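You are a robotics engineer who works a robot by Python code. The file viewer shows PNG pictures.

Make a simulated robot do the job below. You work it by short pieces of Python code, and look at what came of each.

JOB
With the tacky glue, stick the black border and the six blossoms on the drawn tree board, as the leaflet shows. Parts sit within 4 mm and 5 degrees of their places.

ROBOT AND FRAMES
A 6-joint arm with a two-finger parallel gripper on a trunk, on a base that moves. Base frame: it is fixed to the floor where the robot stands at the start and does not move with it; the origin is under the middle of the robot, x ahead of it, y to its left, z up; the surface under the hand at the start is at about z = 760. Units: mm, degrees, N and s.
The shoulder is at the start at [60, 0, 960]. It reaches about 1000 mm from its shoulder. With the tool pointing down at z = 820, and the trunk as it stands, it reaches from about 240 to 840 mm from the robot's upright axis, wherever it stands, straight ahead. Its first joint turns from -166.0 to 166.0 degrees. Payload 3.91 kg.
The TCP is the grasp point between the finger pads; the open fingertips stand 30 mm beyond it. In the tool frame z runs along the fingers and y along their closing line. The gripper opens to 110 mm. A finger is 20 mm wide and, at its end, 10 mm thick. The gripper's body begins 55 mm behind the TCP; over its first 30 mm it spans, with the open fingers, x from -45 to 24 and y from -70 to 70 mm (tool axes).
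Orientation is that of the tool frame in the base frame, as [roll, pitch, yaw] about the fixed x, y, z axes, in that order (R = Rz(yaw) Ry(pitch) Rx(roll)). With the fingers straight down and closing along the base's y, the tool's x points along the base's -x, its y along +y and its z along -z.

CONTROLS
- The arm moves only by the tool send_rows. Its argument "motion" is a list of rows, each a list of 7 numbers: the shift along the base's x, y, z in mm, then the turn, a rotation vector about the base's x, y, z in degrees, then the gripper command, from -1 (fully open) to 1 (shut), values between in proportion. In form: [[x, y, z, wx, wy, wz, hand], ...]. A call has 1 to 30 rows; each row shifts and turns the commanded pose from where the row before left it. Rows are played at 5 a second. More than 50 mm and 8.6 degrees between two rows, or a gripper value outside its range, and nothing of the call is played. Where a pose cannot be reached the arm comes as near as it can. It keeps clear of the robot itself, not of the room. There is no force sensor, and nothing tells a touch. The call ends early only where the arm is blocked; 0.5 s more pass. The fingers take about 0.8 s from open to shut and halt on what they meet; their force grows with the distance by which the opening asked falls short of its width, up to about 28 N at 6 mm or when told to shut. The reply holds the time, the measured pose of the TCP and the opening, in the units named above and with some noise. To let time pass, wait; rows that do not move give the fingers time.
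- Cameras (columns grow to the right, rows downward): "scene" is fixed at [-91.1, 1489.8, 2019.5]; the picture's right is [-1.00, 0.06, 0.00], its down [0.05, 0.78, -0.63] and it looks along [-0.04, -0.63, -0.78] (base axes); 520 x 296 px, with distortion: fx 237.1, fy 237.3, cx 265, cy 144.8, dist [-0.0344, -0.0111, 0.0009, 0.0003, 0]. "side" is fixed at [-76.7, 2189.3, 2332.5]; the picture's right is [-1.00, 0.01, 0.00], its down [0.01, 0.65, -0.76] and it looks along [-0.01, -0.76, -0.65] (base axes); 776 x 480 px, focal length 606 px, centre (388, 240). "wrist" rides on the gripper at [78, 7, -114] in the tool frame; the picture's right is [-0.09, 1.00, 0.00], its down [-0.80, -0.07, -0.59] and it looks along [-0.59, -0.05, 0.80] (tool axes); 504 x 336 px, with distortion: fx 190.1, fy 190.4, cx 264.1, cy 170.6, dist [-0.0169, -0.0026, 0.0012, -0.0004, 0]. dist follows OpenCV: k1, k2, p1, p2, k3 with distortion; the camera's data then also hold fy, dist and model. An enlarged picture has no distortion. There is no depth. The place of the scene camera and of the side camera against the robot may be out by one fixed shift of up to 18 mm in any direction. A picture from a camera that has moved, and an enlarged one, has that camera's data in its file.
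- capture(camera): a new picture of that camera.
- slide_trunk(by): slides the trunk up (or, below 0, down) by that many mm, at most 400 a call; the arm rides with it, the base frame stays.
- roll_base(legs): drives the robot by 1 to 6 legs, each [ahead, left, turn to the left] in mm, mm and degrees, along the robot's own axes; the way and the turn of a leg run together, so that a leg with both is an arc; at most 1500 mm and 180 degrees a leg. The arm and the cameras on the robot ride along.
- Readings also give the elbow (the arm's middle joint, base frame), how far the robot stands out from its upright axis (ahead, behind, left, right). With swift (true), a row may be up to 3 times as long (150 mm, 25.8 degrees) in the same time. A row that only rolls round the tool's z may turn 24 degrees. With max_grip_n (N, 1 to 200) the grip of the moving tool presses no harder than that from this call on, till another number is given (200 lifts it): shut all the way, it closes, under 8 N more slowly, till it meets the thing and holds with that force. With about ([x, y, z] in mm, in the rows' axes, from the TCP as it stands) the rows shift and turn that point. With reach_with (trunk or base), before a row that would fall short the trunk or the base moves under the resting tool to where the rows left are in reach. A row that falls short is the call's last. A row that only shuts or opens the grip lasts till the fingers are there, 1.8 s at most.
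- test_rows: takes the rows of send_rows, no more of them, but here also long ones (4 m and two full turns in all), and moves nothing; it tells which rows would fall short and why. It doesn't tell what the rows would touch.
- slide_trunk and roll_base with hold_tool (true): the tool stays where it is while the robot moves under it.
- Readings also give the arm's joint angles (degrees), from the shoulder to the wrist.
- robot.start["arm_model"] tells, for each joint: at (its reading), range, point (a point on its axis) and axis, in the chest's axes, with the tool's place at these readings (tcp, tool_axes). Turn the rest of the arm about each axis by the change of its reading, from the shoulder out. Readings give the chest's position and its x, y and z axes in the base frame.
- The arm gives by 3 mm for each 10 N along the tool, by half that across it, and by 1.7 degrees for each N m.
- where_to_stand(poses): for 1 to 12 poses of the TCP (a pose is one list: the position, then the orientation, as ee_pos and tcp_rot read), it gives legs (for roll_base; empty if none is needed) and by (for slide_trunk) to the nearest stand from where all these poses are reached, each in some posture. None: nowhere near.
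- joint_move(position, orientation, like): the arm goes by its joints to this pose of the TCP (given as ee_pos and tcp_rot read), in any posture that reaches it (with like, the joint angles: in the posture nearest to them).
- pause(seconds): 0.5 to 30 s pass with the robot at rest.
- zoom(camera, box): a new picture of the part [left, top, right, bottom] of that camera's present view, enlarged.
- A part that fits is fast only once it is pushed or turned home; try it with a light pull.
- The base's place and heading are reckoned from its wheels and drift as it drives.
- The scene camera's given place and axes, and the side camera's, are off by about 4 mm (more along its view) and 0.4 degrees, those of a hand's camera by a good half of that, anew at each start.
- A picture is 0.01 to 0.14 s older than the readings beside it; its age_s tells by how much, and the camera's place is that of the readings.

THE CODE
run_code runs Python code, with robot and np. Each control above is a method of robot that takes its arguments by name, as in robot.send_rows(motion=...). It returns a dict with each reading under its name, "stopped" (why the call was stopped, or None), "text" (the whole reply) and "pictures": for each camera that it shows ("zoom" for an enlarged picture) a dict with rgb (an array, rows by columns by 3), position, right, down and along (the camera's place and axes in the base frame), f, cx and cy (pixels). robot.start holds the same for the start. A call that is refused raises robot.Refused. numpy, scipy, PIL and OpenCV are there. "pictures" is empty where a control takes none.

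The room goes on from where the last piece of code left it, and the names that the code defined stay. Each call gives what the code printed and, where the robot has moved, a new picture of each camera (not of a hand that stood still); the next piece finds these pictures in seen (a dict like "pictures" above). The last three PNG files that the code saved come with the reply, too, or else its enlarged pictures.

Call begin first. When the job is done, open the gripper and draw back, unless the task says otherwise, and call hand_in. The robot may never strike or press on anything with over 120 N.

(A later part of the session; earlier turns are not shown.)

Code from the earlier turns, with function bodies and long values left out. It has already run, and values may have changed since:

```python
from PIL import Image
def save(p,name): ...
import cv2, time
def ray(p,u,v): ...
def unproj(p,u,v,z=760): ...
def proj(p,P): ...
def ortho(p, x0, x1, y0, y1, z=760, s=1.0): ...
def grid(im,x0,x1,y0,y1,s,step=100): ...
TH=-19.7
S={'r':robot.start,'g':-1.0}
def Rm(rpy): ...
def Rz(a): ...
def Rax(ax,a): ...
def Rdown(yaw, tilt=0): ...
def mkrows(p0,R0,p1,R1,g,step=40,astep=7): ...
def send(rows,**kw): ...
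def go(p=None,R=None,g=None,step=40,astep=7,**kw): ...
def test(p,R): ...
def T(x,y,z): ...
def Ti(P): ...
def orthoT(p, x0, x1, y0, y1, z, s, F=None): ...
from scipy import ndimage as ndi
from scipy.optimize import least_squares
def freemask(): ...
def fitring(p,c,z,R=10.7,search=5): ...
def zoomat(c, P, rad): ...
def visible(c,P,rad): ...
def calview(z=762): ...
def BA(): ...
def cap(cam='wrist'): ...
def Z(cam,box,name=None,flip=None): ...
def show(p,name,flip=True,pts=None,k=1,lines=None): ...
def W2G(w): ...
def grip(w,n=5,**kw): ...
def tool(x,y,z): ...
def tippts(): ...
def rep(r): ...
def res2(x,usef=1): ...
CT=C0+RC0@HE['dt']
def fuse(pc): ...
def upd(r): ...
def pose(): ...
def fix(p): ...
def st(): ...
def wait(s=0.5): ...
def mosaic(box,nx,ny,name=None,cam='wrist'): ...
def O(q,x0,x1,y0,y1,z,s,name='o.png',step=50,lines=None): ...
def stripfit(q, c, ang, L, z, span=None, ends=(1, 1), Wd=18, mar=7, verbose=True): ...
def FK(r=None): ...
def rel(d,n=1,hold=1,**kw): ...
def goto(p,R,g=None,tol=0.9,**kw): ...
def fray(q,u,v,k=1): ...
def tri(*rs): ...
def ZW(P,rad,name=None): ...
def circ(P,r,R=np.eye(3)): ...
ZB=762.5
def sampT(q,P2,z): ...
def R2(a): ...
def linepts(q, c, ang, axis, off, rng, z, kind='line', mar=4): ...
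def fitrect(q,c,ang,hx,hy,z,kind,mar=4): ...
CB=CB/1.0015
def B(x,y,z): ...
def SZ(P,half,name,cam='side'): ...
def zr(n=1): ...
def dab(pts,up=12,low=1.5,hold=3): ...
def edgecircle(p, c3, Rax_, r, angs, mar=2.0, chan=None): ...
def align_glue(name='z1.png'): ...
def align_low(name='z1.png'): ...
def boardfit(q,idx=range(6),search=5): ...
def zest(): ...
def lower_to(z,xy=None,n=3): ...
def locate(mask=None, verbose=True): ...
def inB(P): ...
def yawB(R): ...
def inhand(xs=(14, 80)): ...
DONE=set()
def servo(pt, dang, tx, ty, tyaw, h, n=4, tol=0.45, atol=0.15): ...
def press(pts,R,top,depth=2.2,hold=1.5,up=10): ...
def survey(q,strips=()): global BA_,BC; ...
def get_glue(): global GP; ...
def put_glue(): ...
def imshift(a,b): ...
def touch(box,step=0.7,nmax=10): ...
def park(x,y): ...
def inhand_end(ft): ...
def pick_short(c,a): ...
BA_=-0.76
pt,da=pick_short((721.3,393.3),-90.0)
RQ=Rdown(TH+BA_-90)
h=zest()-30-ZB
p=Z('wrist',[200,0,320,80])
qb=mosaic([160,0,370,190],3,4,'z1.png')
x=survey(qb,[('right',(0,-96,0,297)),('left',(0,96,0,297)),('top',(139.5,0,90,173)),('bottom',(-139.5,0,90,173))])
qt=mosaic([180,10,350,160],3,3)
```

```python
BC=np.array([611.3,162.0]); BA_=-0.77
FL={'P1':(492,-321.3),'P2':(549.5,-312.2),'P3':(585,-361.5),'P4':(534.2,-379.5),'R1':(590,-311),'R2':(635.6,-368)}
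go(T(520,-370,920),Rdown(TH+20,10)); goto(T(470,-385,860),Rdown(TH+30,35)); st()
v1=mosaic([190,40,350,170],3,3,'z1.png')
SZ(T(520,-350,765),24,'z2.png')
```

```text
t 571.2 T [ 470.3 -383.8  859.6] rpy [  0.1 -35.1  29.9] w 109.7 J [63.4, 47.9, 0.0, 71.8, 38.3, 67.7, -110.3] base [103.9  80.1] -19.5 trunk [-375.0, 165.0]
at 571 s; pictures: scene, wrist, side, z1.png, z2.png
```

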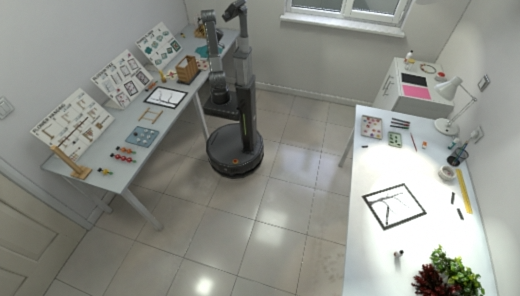

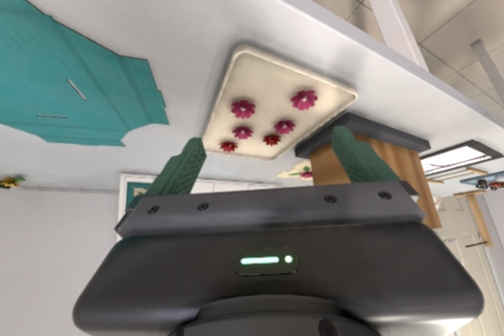

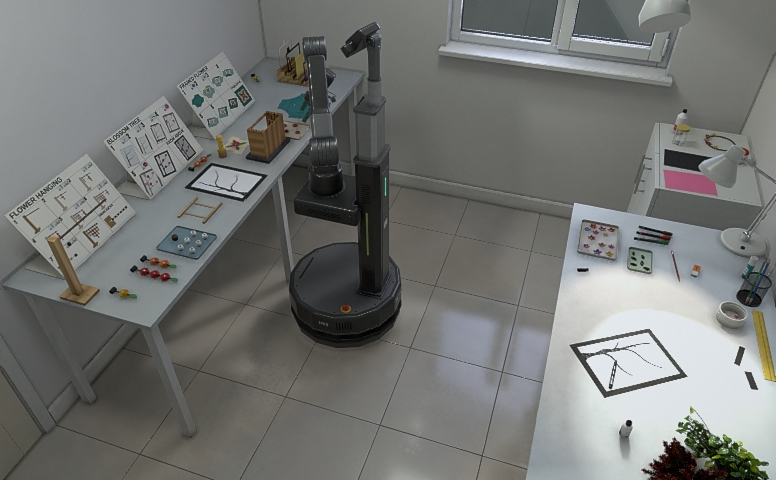

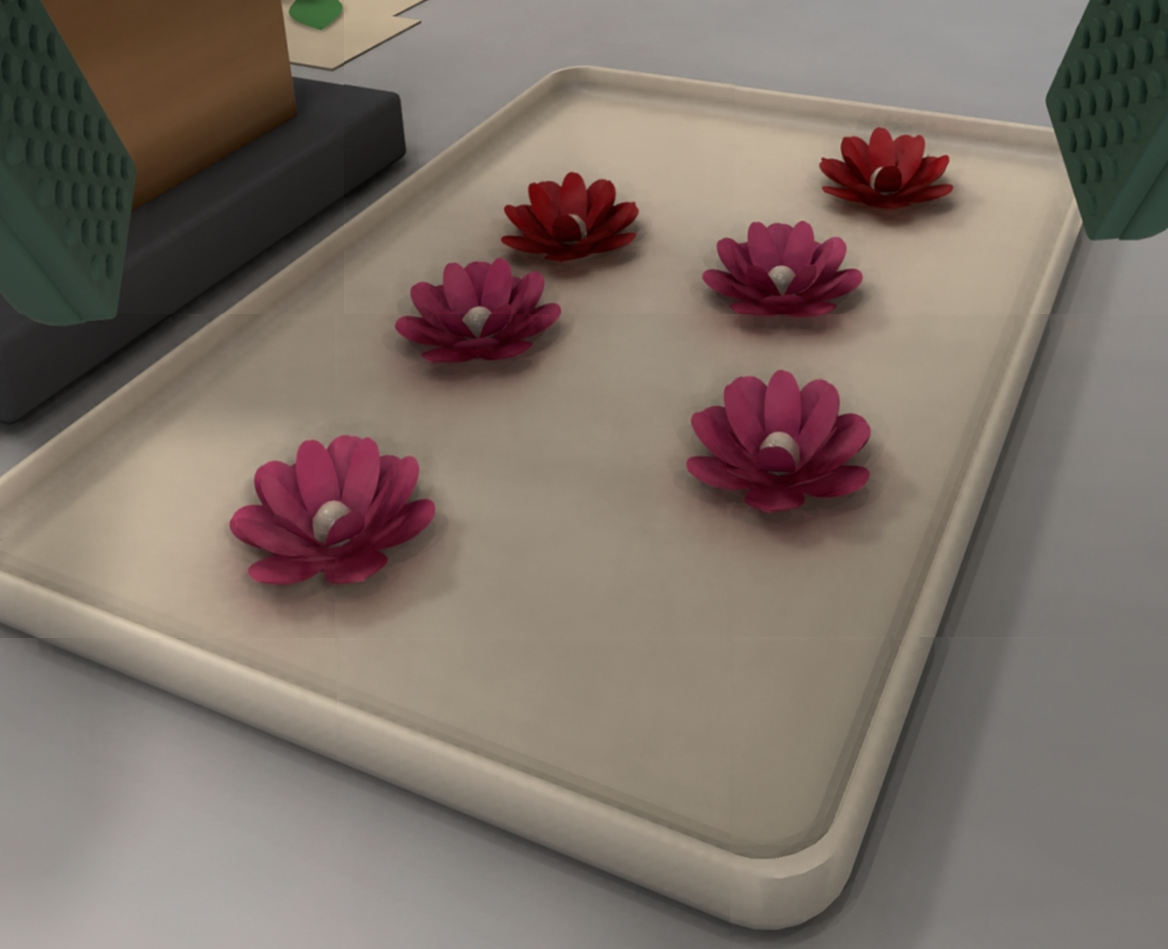

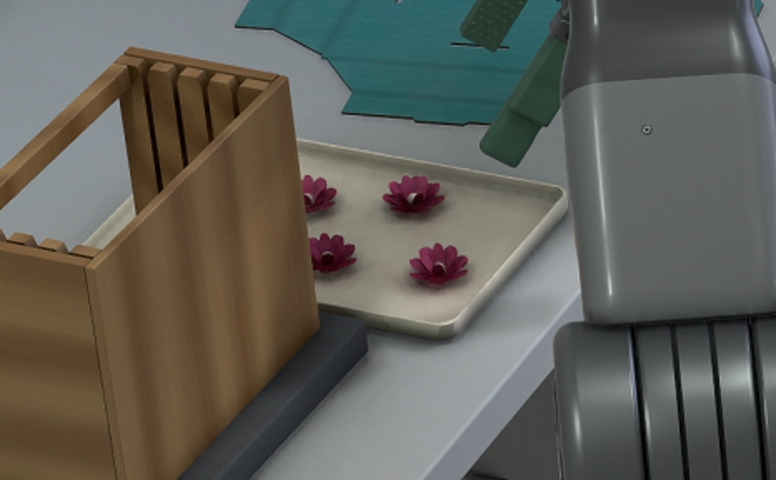

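```python
for k,uv in {'P1':(331,519),'P2':(478,322),'P3':(782,280),'P4':(779,449)}.items():
    o=qt['position']; d=T(*FL[k],766)-o
    P,e=tri((o,d/np.linalg.norm(d)),fray(v1,*uv)); print(k,np.round(Ti(P),1),round(e,2))
go(T(540,-370,930),Rdown(TH+20,0)); goto(T(640,-345,900),Rdown(TH,0)); st()
ims=[]; TV={}
c=cap()
for k in FL:
    P=T(*FL[k],767); u,v=proj(c,P)
    if v<12: ims.append(np.zeros((440,440,3),np.uint8)); continue
    p=zoomat(c,P,20); TV[k]=p; ims.append(orthoT(p,FL[k][0]-22,FL[k][0]+22,FL[k][1]-22,FL[k][1]+22,767,10))
Image.fromarray(np.vstack([np.hstack(ims[:3]),np.hstack(ims[3:])])).save('z1.png')
```

```text
P1 [ 491.6 -320.9  768.1] 0.55
P2 [ 548.8 -311.8  767.6] 0.56
P3 [ 584.1 -360.7  767.8] 0.67
P4 [ 533.5 -378.6  768.2] 0.64
t 575.7 T [ 640.3 -343.8  900.8] rpy [-0.1 -0.2  0.1] w 109.7 J [35.7, 51.2, 0.0, 57.3, 0.0, 71.2, -35.4] base [103.9  80.1] -19.5 trunk [-375.0, 165.0]
at 576 s; pictures: scene, wrist, side, z1.png
```

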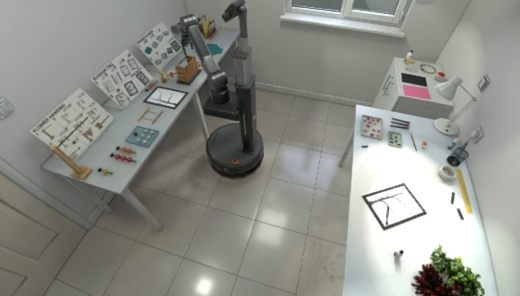

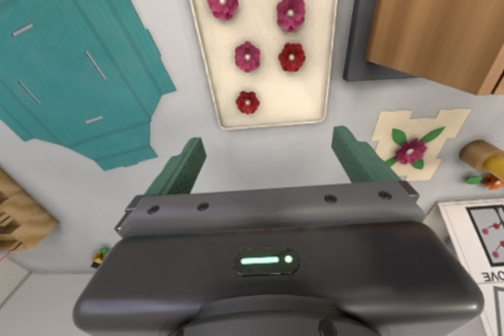

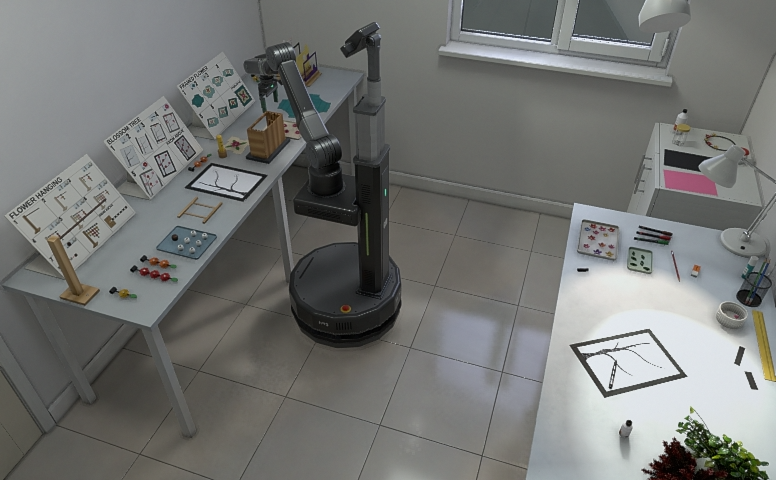

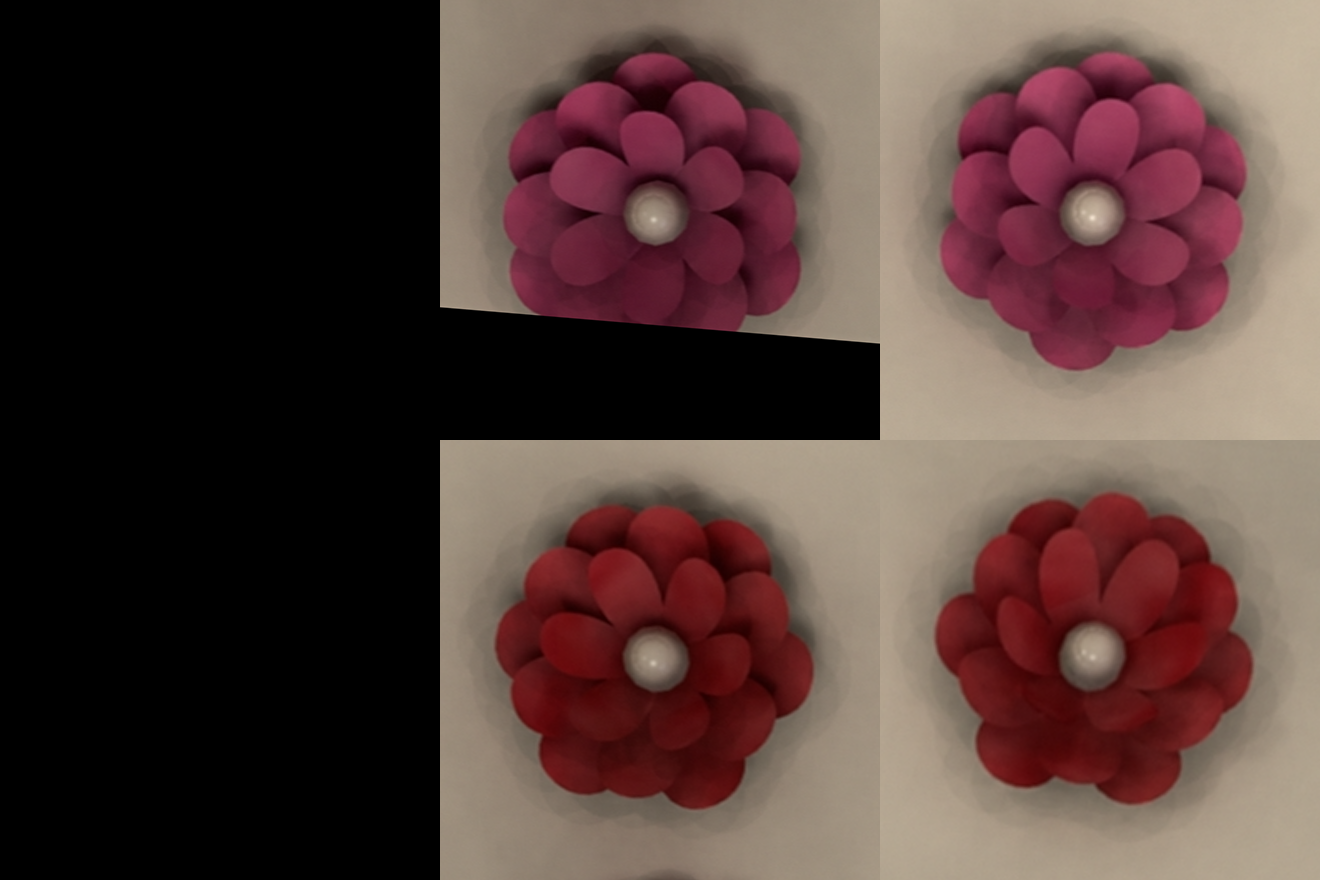

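```python
go(T(640,-330,1030),Rdown(TH)); go(T(740,0,1030),Rdown(TH,15)); goto(T(815,20,935),Rdown(TH,28)); st()
ql=mosaic([200,30,330,170],2,3,'z1.png')
```

```text
t 582.6 T [813.3  19.4 934.8] rpy [  0.2 -28.   -0.1] w 109.7 J [-0.6, 41.6, 0.0, 73.7, -0.7, 36.6, 1.5] base [103.9  80.1] -19.5 trunk [-375.0, 165.0]
at 583 s; pictures: scene, wrist, side, z1.png
```

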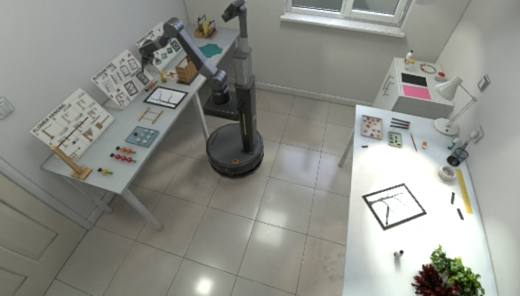

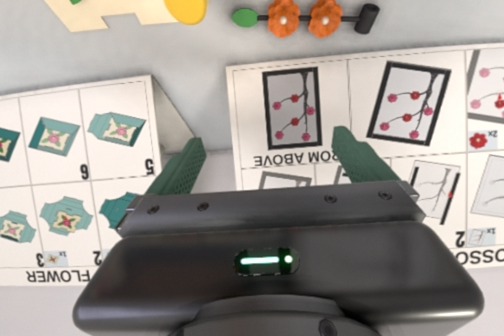

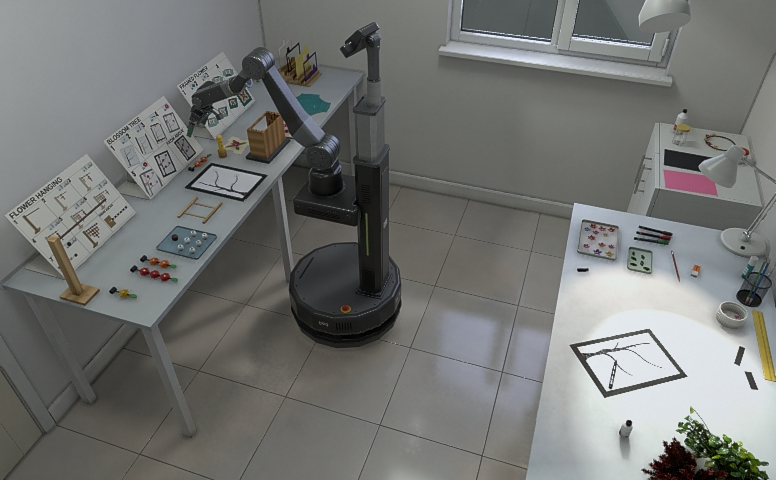

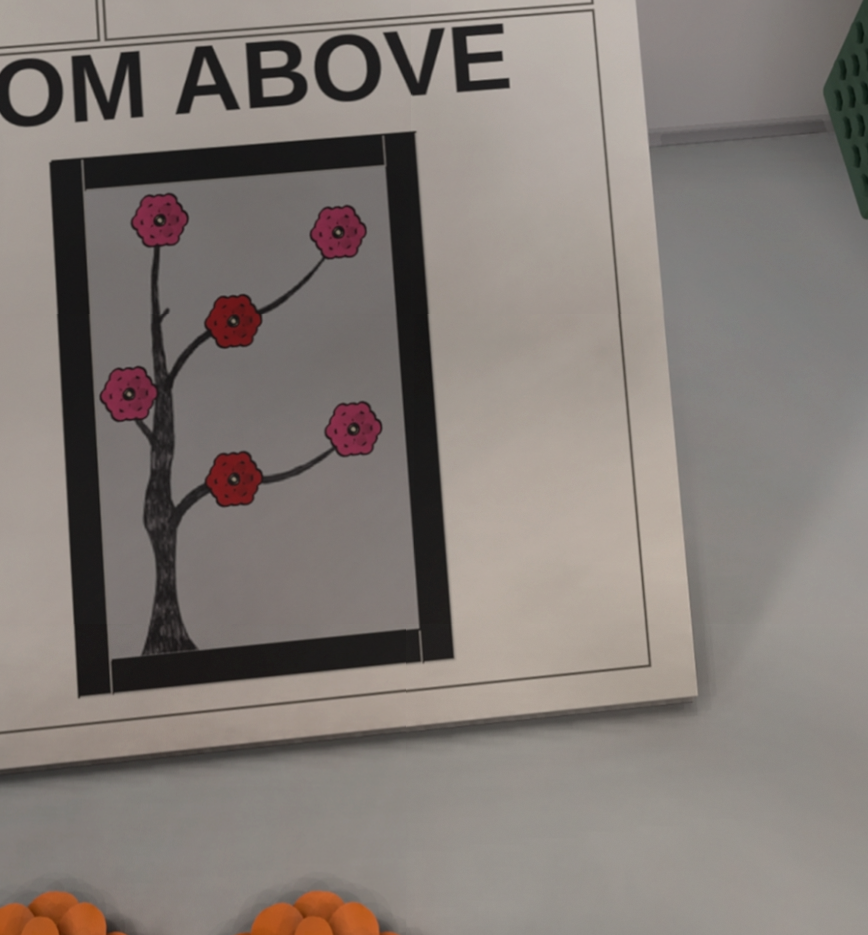

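```python
im=np.ascontiguousarray(ql['rgb'][::-1,::-1]); s=4
Hm=cv2.getPerspectiveTransform(np.float32([(50,161),(415,131),(454,658),(79,697)]),np.float32([(0,0),(210*s,0),(210*s,297*s),(0,297*s)]))
w=cv2.warpPerspective(im,Hm,(210*s,297*s),flags=cv2.INTER_CUBIC); Image.fromarray(w).save('z1.png')
wf=w.astype(float); red=(wf[...,0]-wf[...,1])
m=ndi.binary_fill_holes(red>25); lab,n=ndi.label(m)
for i in range(1,n+1):
    mm=lab==i
    if mm.sum()<3000: continue
    v,u=ndi.center_of_mass(mm); a=np.radians(np.arange(0,360,2)); rs=np.arange(8,20,0.1)
    pr=ndi.map_coordinates(mm.astype(float),[v-np.outer(np.cos(a),rs)*s,u-np.outer(np.sin(a),rs)*s],order=1); r=8+pr.sum(1)*0.1
    h=(r*np.exp(6j*a)).mean(); print(round(148.5-v/s,1),round(105-u/s,1),'r',round(r.mean(),1),'petal dir',round(np.degrees(np.angle(h))/6%60,1),round(abs(h),2))
print(CB)
```

```text
109.9 45.1 r 14.8 petal dir 30.0 0.46
94.5 -56.3 r 14.8 petal dir 30.1 0.47
49.4 6.8 r 14.7 petal dir 29.5 0.47
14.1 68.1 r 14.9 petal dir 30.0 0.47
-17.0 -57.1 r 14.9 petal dir 30.0 0.47
-38.4 12.2 r 14.9 petal dir 30.0 0.47
[[109.69484225  45.00300263]
 [ 94.48664034 -56.22608492]
 [ 49.19165742   6.87153513]
 [ 13.79967349  67.96669687]
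 [-16.93963504 -56.78342164]
 [-38.16367448  12.0882679 ]]
at 583 s; pictures: z1.png
```

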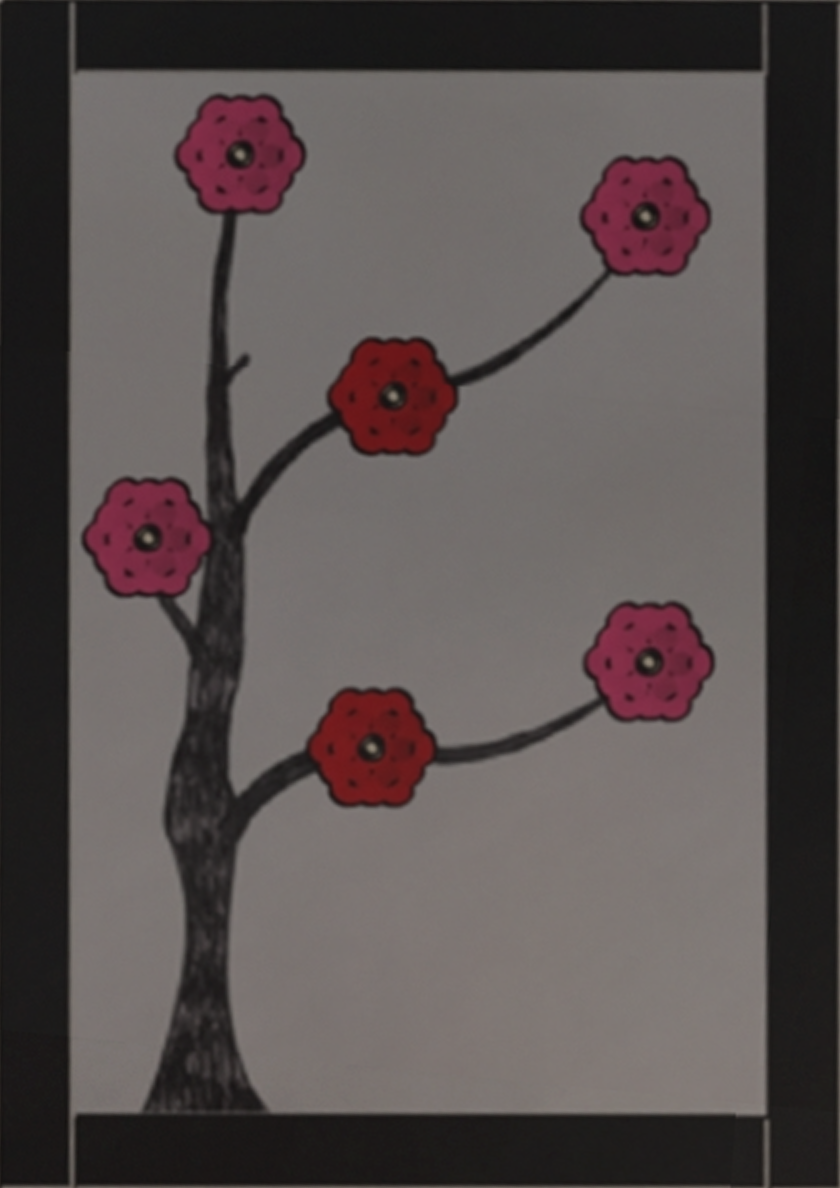

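```python
SR=5.0
def orthoB(p,x0,x1,y0,y1,s,bc=None,ba=None,sc=1.0,z=None):
    bc=BC if bc is None else bc; ba=BA_ if ba is None else ba; z=ZB if z is None else z
    F=(Rz(TH+ba)*np.array([sc,sc,1]),T(bc[0],bc[1],0)); return orthoT(p,x0,x1,y0,y1,z,s,F)
REF=orthoB(qb,-150,150,-105,105,SR,x[:2],x[2],x[3]).astype(np.float32).mean(2)
def refpatch(c,h): 
    v=int(round((150-c[0]-h)*SR)); u=int(round((105-c[1]-h)*SR)); return REF[v:v+int(2*h*SR),u:u+int(2*h*SR)]
PAT=[(-115,53),(-90,54),(-68,55),(-48,46),(-28,57),(-10,56),(24,46),(56,48)]
def locate(verbose=True,hw=42):
    c=cap(); p0,R0=c['tcp']; rays=[]
    def vis(P,r):
        for dx,dy in [(0,0),(r,0),(-r,0),(0,r),(0,-r)]:
            u,v=proj(c,P+T(dx,dy,0))
            if not(2<u<501 and 2<v<178) or (abs(u-267)<hw and v>HELD[0]): return False
        return True
    for i in range(6):
        P=B(*CB[i],ZB)
        if i in DONE or not vis(P,12): continue
        p=zoomat(c,P,20); fr=fitring(p,BC+R2(BA_)@CB[i],ZB)
        if fr is None or fr[2]<0.45: continue
        d=T(*fr[0],ZB)-p['position']; rays.append((CB[i],p['tcp'][1].T@d/np.linalg.norm(d)))
    nc=len(rays)
    for g in PAT:
        P=B(*g,ZB)
        if not vis(P,11) or any(np.hypot(*(CB[i]-g))<29 for i in DONE): continue
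        p=zoomat(c,P,20); im=orthoB(p,g[0]-16,g[0]+16,g[1]-16,g[1]+16,SR).astype(np.float32).mean(2)
        hp=lambda a:cv2.GaussianBlur(a,(0,0),1.2)-cv2.GaussianBlur(a,(0,0),6)
        sc=cv2.matchTemplate(hp(im),hp(refpatch(g,10)),cv2.TM_CCOEFF_NORMED); _,mx,_,(u,v)=cv2.minMaxLoc(sc)
        if mx<0.75 or min(u,v)<1 or max(u,v)>=sc.shape[0]-1: continue
        du=0.5*(sc[v,u-1]-sc[v,u+1])/(sc[v,u-1]-2*sc[v,u]+sc[v,u+1]); dv=0.5*(sc[v-1,u]-sc[v+1,u])/(sc[v-1,u]-2*sc[v,u]+sc[v+1,u])
        d=B(g[0]+6-(v+dv)/SR,g[1]+6-(u+du)/SR,ZB)-p['position']; rays.append((np.array(g,float),p['tcp'][1].T@d/np.linalg.norm(d)))
    if len(rays)<2: print('too few marks',len(rays)); return None
    def rs(x):
        R=Rz(x[3])@R0; o=p0+x[:3]+R@CT; out=[]
        for g,d in rays:
            dd=R@d; out+=list((o+dd*(ZB-o[2])/dd[2]-B(*g,ZB))[:2]/0.2)
        return np.array(out+list(x[:3]/[2,2,1])+[x[3]/0.25])
    ft=least_squares(rs,np.zeros(4),loss='soft_l1',f_scale=2); p=p0+ft.x[:3]; R=Rz(ft.x[3])@R0
    if verbose: print('locate n',nc,len(rays)-nc,'corr',np.round(Ti(ft.x[:3]),2),round(ft.x[3],2),'res',round(np.abs(ft.fun[:-4]).max()*0.2,2),'| tips in board',np.round(inB(p+R@[0,0,30]),2),'yaw',round(yawB(R),2))
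    return p,R
HELD=[126]
def tug(bx,by,yaw,name):
    R=Rdown(TH+BA_+yaw)
    go(B(bx,by,ZB+100),R,g=W2G(26)); goto(B(bx,by,ZB+37),R,step=20)
    lp=servo([0,0,30],0,bx,by,yaw,4.5,n=3,atol=0.3)
    h=inB(lp[0]+lp[1]@[0,0,30])[2]; rel([0,0,1.3-h],n=2,hold=2)
    grip(0,3,max_grip_n=8); print(S['r']['width']); locate()
    i0=cap()
    rel(T(2.5,0,0),n=3,hold=2); locate(); i1=cap()
    rel(T(-2.5,0,0),n=3,hold=2); locate()
    Image.fromarray(np.hstack([i0['rgb'][::-1,::-1],i1['rgb'][::-1,::-1]])).save(name)
    grip(26,3,max_grip_n=15); rel([0,0,60],n=3)
go(T(740,100,960),Rdown(TH-20,5))
tug(139.2,0.5,-90,'z1.png')
```

```text
servo: part at [137.99  -0.32   6.85] yaw err 0.19 t 588.6
  servo: part at [138.71   0.02   4.81] yaw err -0.31 t 589.3
  servo: part at [139.11   0.91   4.07] yaw err 0.2 t 590.0
17.6
locate n 4 5 corr [-1.53 -0.02  0.29] -0.04 res 0.15 | tips in board [139.34   1.59   1.91] yaw -90.18
locate n 4 5 corr [-4.48 -0.44  0.21] -0.03 res 0.13 | tips in board [139.17   1.49   1.44] yaw -90.17
locate n 4 5 corr [-2.07  1.11  0.07] 0.0 res 0.14 | tips in board [139.12   1.45   1.41] yaw -90.17
at 597 s; pictures: scene, wrist, side, z1.png
```

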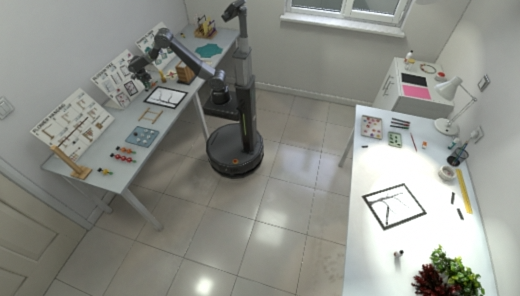

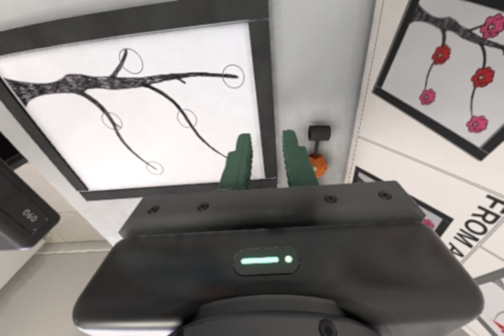

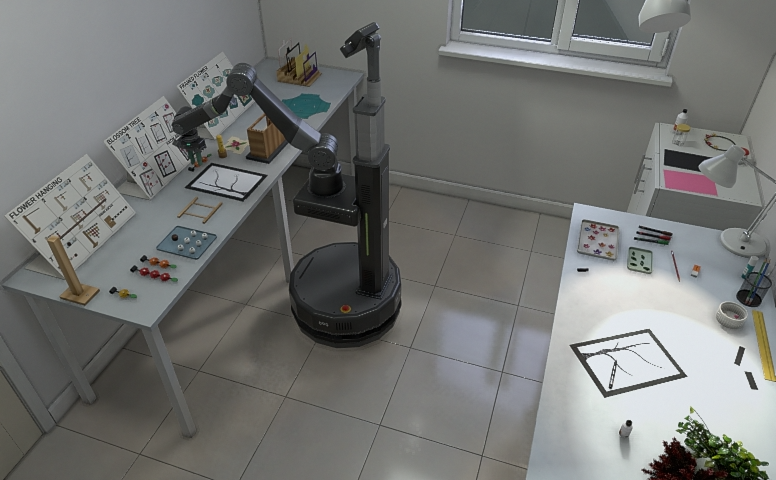

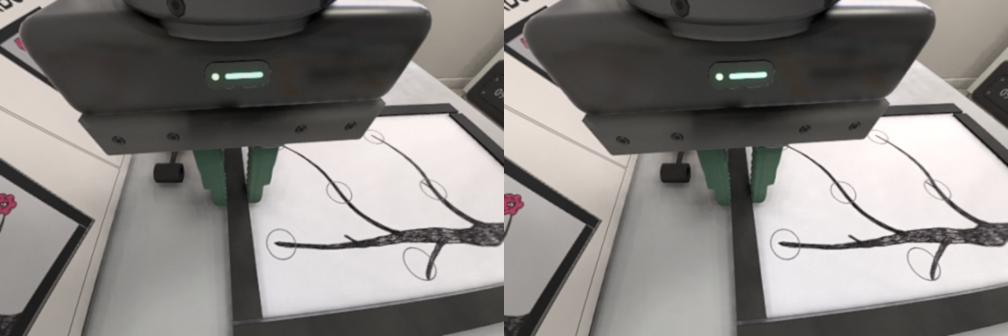

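```python
BC=BC+np.array([1.5,-0.3])
tug(-140,1,-90,'z1.png')
def reboard(views=((620,170,900),(640,150,890),(600,160,910))):
    global BC,BA_
    cs=[];an=[]
    for v in views:
        go(T(*v),Rdown(TH)); wait(); lp=locate(hw=60)
        p0,R0=pose(); da=yawB(lp[1])-yawB(R0); an.append(BA_-da)
        cs.append(Ti(p0)[:2]-R2(BA_-da)@inB(lp[0])[:2])
    BC=np.mean(cs,0); BA_=float(np.mean(an)); print('board',np.round(cs,1).tolist(),np.round(an,2),'->',BC,BA_)
go(B(-100,0,900),None); reboard()
```

```text
servo: part at [-139.03    0.02    7.54] yaw err 0.12 t 602.3
  servo: part at [-140.19    1.34    4.28] yaw err 0.1 t 603.0
17.4
locate n 1 6 corr [ 0.47  0.26 -0.27] -0.37 res 0.11 | tips in board [-140.55    1.73    1.73] yaw -90.3
locate n 1 6 corr [-1.71  0.04 -0.37] -0.39 res 0.08 | tips in board [-140.62    1.84    2.08] yaw -90.41
locate n 1 6 corr [ 0.28 -0.61  0.49] -0.47 res 0.1 | tips in board [-140.55    1.81    1.87] yaw -90.47
locate n 3 5 corr [ 0.6  -0.61 -0.37] -0.51 res 0.13 | tips in board [  7.08   6.48 107.67] yaw 0.06
locate n 3 4 corr [-0.59 -0.73  0.16] -0.6 res 0.15 | tips in board [ 27.41 -12.69  96.38] yaw 0.57
locate n 3 5 corr [ 0.15 -0.96 -0.01] -0.6 res 0.15 | tips in board [-13.77  -2.22 116.76] yaw 0.06
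board [[612.3, 162.2], [613.3, 162.1], [612.6, 162.8]] [-0.26 -0.17 -0.17] -> [612.71245389 162.39632677] -0.19867832141910377
at 618 s; pictures: scene, wrist, side, z1.png
```

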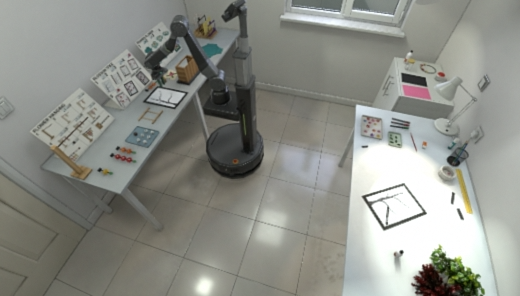

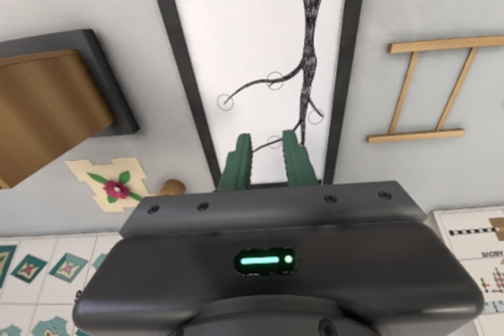

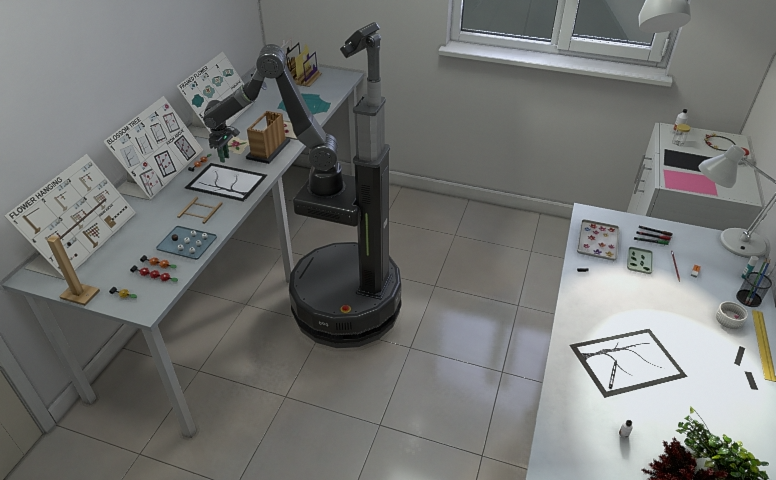

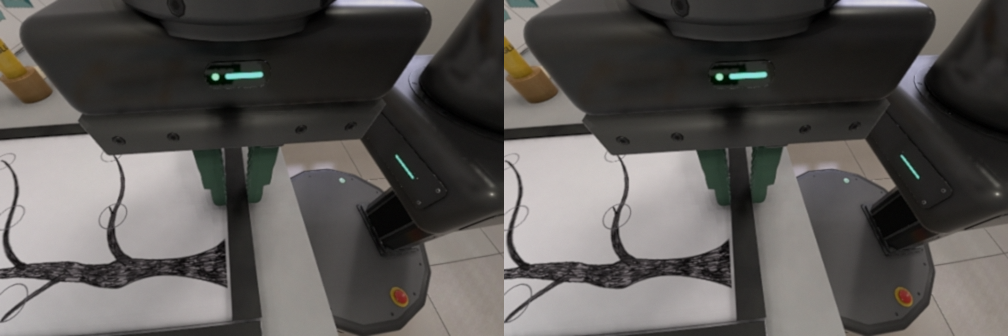

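```python
def flowerfit(p,g,zp=768,zs=768,ret=False):
    s=10; h=22
    im=orthoT(p,g[0]-h,g[0]+h,g[1]-h,g[1]+h,zp,s).astype(np.float32)
    redn=(im[...,0]-im[...,1])/(im[...,0]+im[...,1]+1)
    yy,xx=np.mgrid[:2*h*s,:2*h*s]; m=(redn<0.22)&(np.hypot(xx-h*s,yy-h*s)<9*s); m=ndi.binary_opening(m,iterations=3)
    lab,n=ndi.label(m); k=1+np.argmax(ndi.sum(m,lab,range(1,n+1))); mm=ndi.binary_fill_holes(lab==k); v,u=ndi.center_of_mass(mm)
    c=np.array([g[0]+h-v/s,g[1]+h-u/s]); dia=2*np.sqrt(mm.sum()/np.pi)/s
    im2=orthoT(p,c[0]-h,c[0]+h,c[1]-h,c[1]+h,zs,s).astype(np.float32); redn=(im2[...,0]-im2[...,1])/(im2[...,0]+im2[...,1]+1)
    m=(redn>0.22)|(np.hypot(xx-h*s,yy-h*s)<9*s); a=np.radians(np.arange(0,360,2)); rs=np.arange(8,19,0.05)
    pr=ndi.map_coordinates(m.astype(float),[h*s-np.outer(np.cos(a),rs)*s,h*s-np.outer(np.sin(a),rs)*s],order=1); r=8+pr.sum(1)*0.05
    h6=(r*np.exp(6j*a)).mean(); h1=2*(r*np.exp(1j*a)).mean(); pd=np.degrees(np.angle(h6))/6%60
    return dict(c=c,dia=dia,pd=pd,amp=abs(h6),r=r.mean(),off=np.array([h1.real,h1.imag]),im=im2.astype(np.uint8))
go(T(600,100,1000),Rdown(TH),g=W2G(60)); go(T(600,-330,1000),Rdown(TH))
FD={}; ims=[]
for k in ['P1','P4','P2','P3','R1','R2']:
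    g=np.array(FL[k]); go(T(g[0]+62,g[1]-12 if g[1]>-330 else g[1]-4,875),Rdown(TH),step=30); wait()
    p=zoomat(cap(),T(*g,768),20); f_=flowerfit(p,g); FD[k]=f_; ims.append(f_['im'])
    print(k,np.round(f_['c'],1),'pearl',round(f_['dia'],1),'petal',round(f_['pd'],1),round(f_['amp'],2),'r',round(f_['r'],1),'off',np.round(f_['off'],2))
Image.fromarray(np.vstack([np.hstack(ims[:3]),np.hstack(ims[3:])])).save('z1.png')
```

```text
P1 [ 492.8 -320.9] pearl 6.0 petal 55.0 0.4 r 15.0 off [0.45 0.06]
P4 [ 534.  -378.2] pearl 6.0 petal 15.8 0.4 r 15.0 off [ 0.47 -0.08]
P2 [ 549.8 -311.9] pearl 5.9 petal 0.6 0.4 r 15.0 off [0.58 0.14]
P3 [ 585.2 -361.1] pearl 5.9 petal 50.9 0.4 r 15.0 off [ 0.54 -0.09]
R1 [ 590.2 -311.2] pearl 5.9 petal 22.6 0.4 r 15.0 off [0.49 0.11]
R2 [ 635.3 -367.8] pearl 6.0 petal 21.7 0.41 r 15.0 off [ 0.46 -0.11]
at 632 s; pictures: scene, wrist, side, z1.png
```

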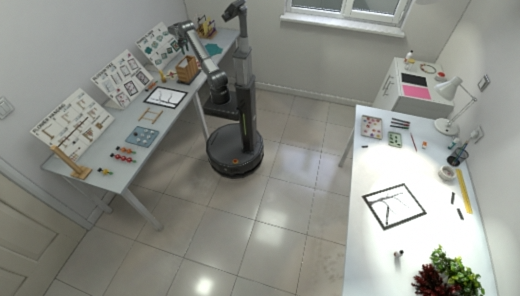

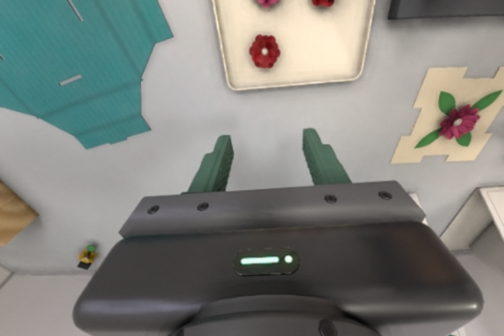

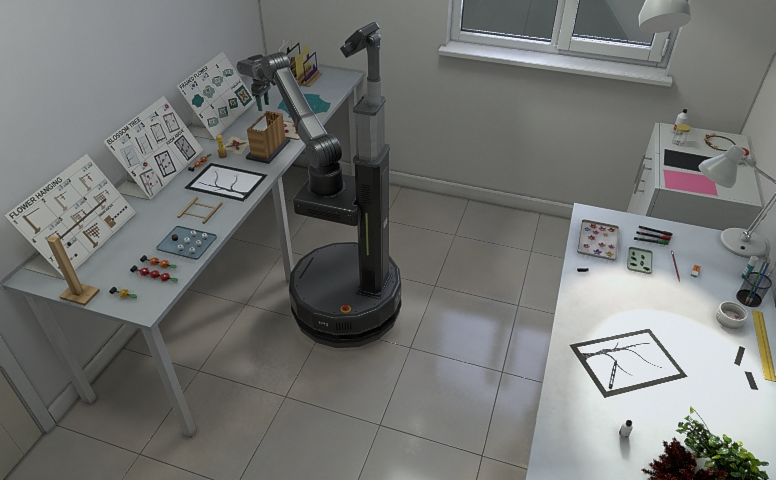

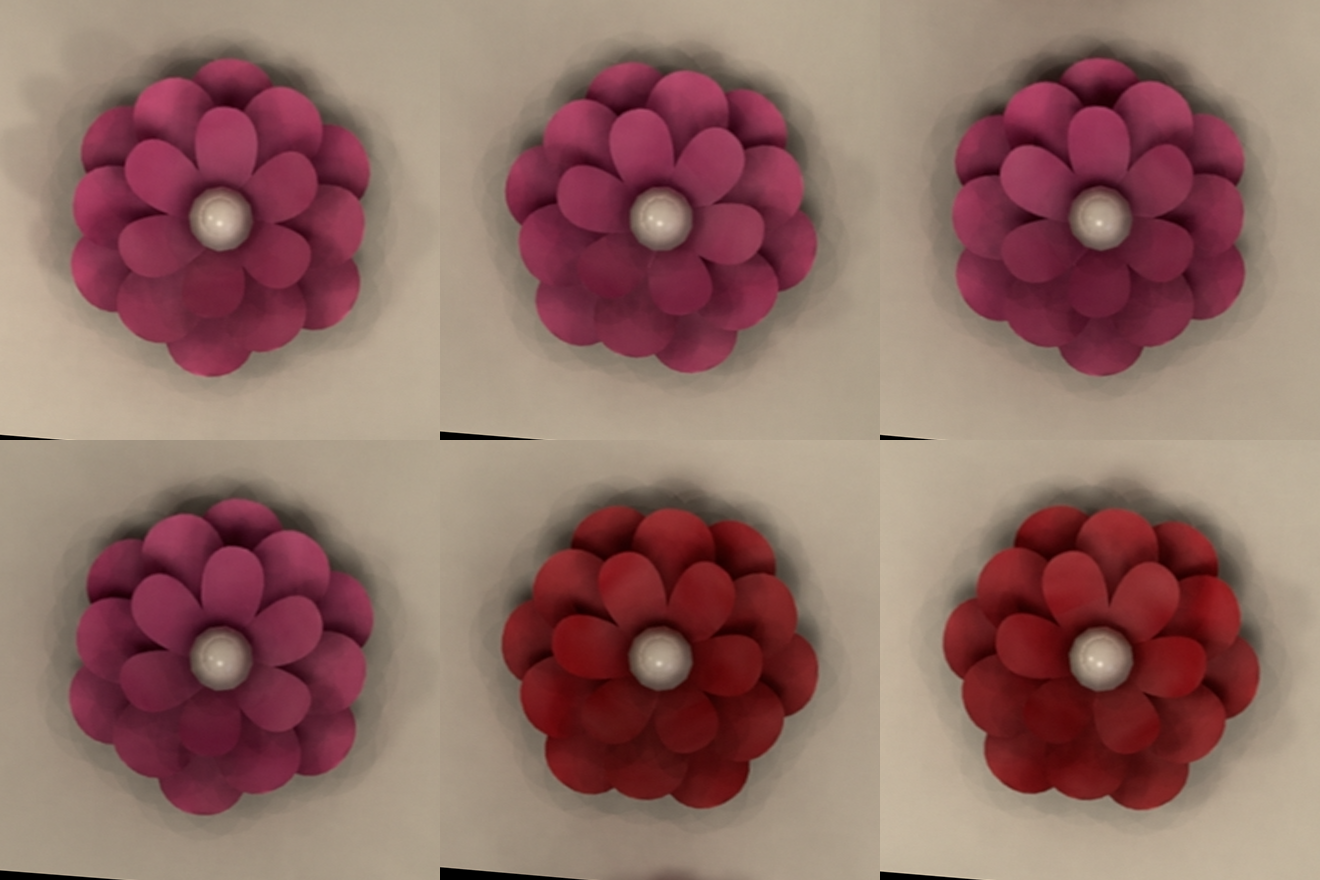

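```python
YW={'P1':-5.0,'P2':0.6,'P3':-9.1,'P4':75.8,'R1':22.6,'R2':21.7}
k='P1'; R=Rdown(TH+YW[k]); g=FD[k]['c']
go(T(*g,860),R,g=W2G(40)); goto(T(*g,815),R,step=20); st()
p=Z('wrist',[215,85,315,165]); show(p,'z1.png',k=2)
goto(T(*g,797),R,step=10); st()
touch([215,85,299,141],step=0.8,nmax=8)
p=Z('wrist',[215,95,315,175]); show(p,'z2.png',k=2)
```

```text
t 635.6 T [ 493.7 -322.7  816.2] rpy [ 0.   0.2 -4.9] w 40.5 J [43.3, 45.8, 0.0, 85.2, 0.0, 49.2, -38.0] base [103.9  80.1] -19.5 trunk [-375.0, 165.0]
t 638.0 T [ 492.5 -320.3  797.1] rpy [ 0.5  0.  -4.9] w 40.5 J [43.3, 47.5, 0.0, 85.9, 0.3, 46.8, -38.2] base [103.9  80.1] -19.5 trunk [-375.0, 165.0]
  step 0 tips z 766.1 shift [-2.31 -1.65]
  step 1 tips z 766.1 shift [0.04 0.34]
  step 2 tips z 764.6 shift [-0.35  5.33]
  step 3 tips z 764.6 shift [-0.13  0.4 ]
  step 4 tips z 763.9 shift [-1.07 -0.79]
  step 5 tips z 763.6 shift [0.5  0.63]
  step 6 tips z 763.4 shift [-0.02  0.03]
  step 7 tips z 763.4 shift [0.38 0.19]
at 644 s; pictures: scene, wrist, side, z1.png, z2.png
```

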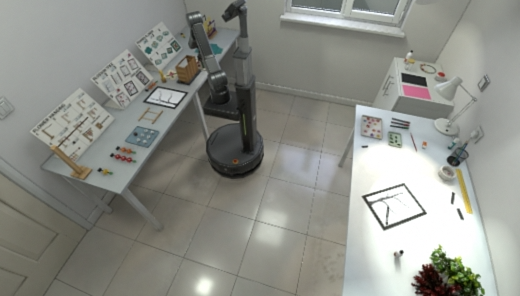

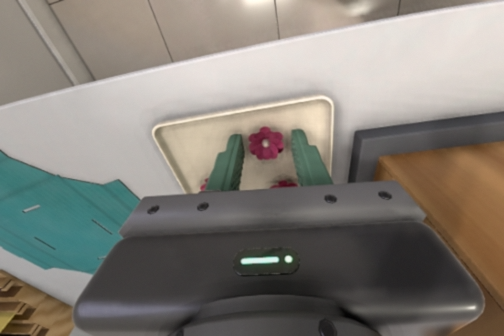

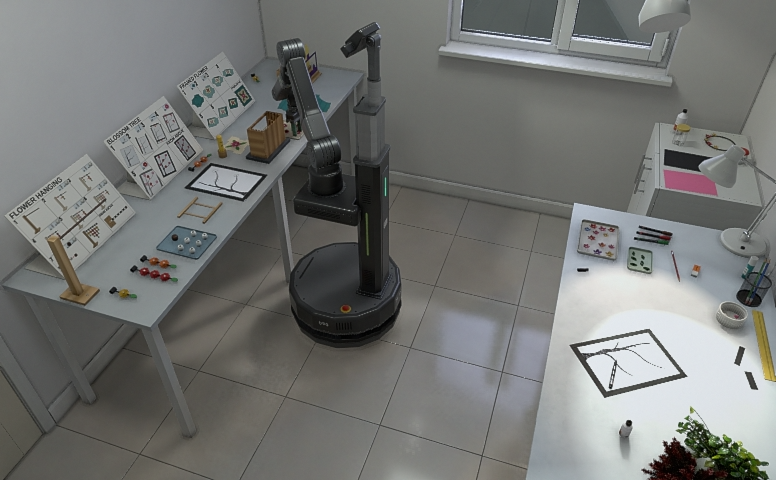

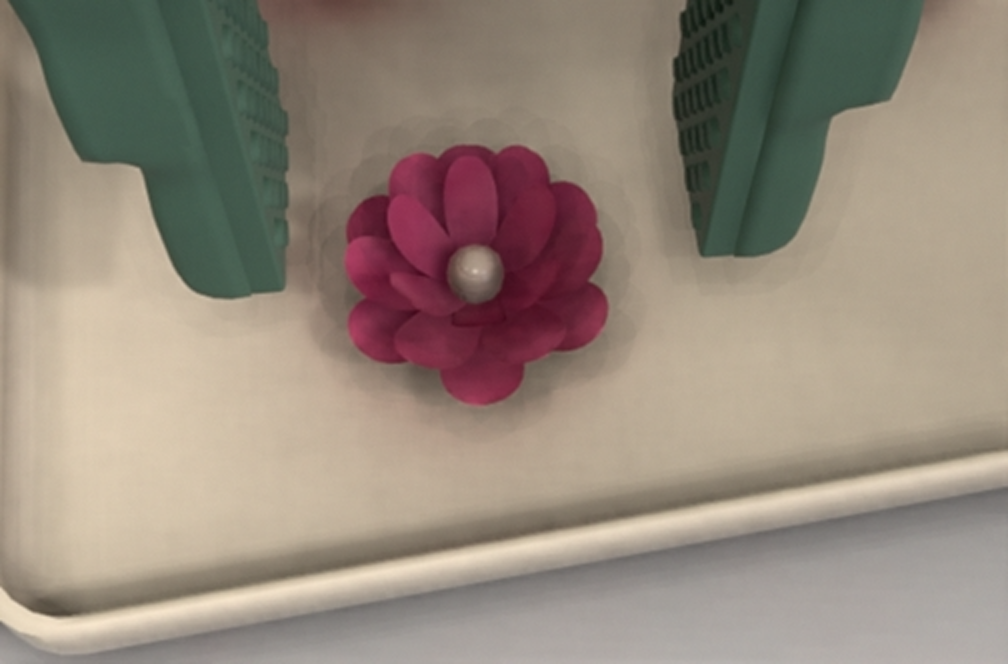

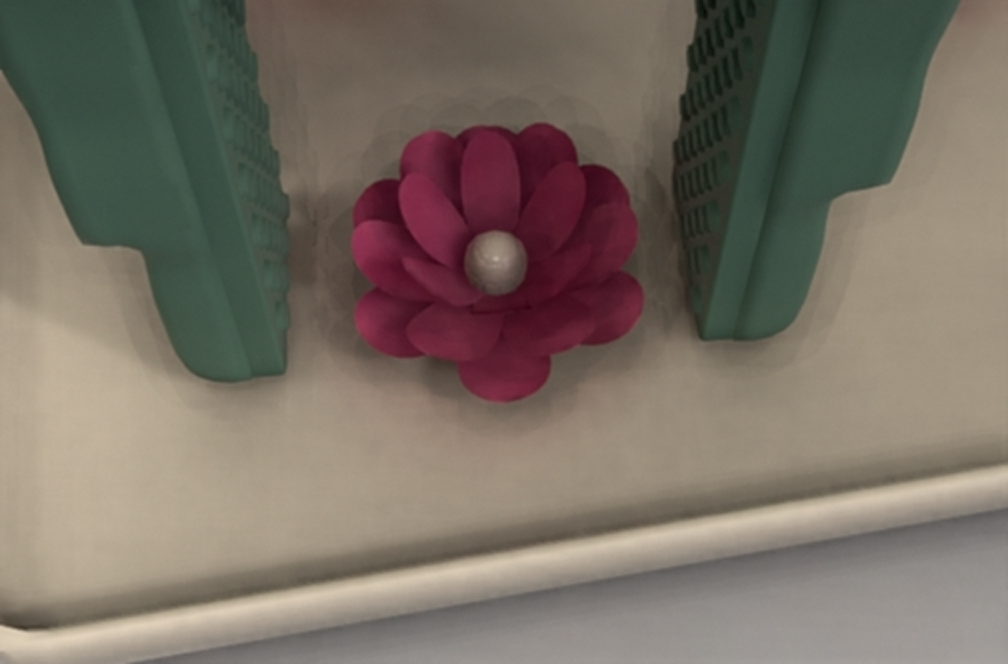

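```python
ZT=763.5
rel([0,0,8],n=2,hold=2); print(zest()-30); lower_to(ZT+33.0,n=2); print(zest()-30)
def pearl_tool(name=None,zt=28.5):
    p=Z('wrist',[225,112,309,168]); p0,R0=p['tcp']; s=10; h=22
    q=dict(p); F=(R0@np.diag([-1.,1,-1]),p0+R0@[0,0,zt])
    im=orthoT(p,-h,h,-h,h,0,s,F).astype(np.float32); redn=(im[...,0]-im[...,1])/(im[...,0]+im[...,1]+1)
    yy,xx=np.mgrid[:2*h*s,:2*h*s]; m=(redn<0.22)&(np.hypot(xx-h*s,yy-h*s)<8*s); m=ndi.binary_opening(m,iterations=3)
    lab,n=ndi.label(m); kk=1+np.argmax(ndi.sum(m,lab,range(1,n+1))); mm=ndi.binary_fill_holes(lab==kk); v,u=ndi.center_of_mass(mm)
    pt=np.array([-(h-v/s),h-u/s,zt])
    # direction of the outer petal nearest to the camera
    m=(redn>0.22)|mm; a=np.radians(np.arange(-22,22.1,0.5)); rs=np.arange(8,20,0.05)
    pr=ndi.map_coordinates(m.astype(float),[v+np.outer(np.cos(a),rs)*s,u+np.outer(np.sin(a),rs)*s],order=1); r=8+pr.sum(1)*0.05
    wgt=np.clip(r-(r.max()-1.5),0,None); da=np.degrees((a*wgt).sum()/wgt.sum())
    print('pearl in tool',np.round(pt,2),'dia',round(2*np.sqrt(mm.sum()/np.pi)/s,1),'petal turn',round(da,1),'r',round(r.max(),1))
    if name: show(p,name,k=2)
    return pt,da
pearl_tool()
grip(0,3,max_grip_n=5); st(); pearl_tool('z1.png')
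rel([0,0,15],n=3); st(); pearl_tool('z2.png')
SZ(tool(0,0,30),24,'z3.png')
```

```text
768.6521584547611
766.2968206388293
pearl in tool [ 1.56 -0.8  28.5 ] dia 6.4 petal turn -1.0 r 15.2
t 647.4 T [ 492.5 -320.6  796.9] rpy [ 0.2  0.2 -4.9] w 29.1 J [43.2, 47.5, 0.0, 86.0, 0.0, 46.7, -37.9] base [103.9  80.1] -19.5 trunk [-375.0, 165.0]
pearl in tool [ 1.82  0.12 28.5 ] dia 6.4 petal turn -0.9 r 15.1
t 648.4 T [ 492.9 -320.7  812.5] rpy [ 0.2  0.1 -4.9] w 29.1 J [43.2, 46.0, 0.0, 85.6, 0.0, 48.5, -37.9] base [103.9  80.1] -19.5 trunk [-375.0, 165.0]
pearl in tool [ 1.83  0.13 28.5 ] dia 6.3 petal turn -0.8 r 15.1
at 648 s; pictures: scene, wrist, side, z1.png, z2.png, z3.png
```

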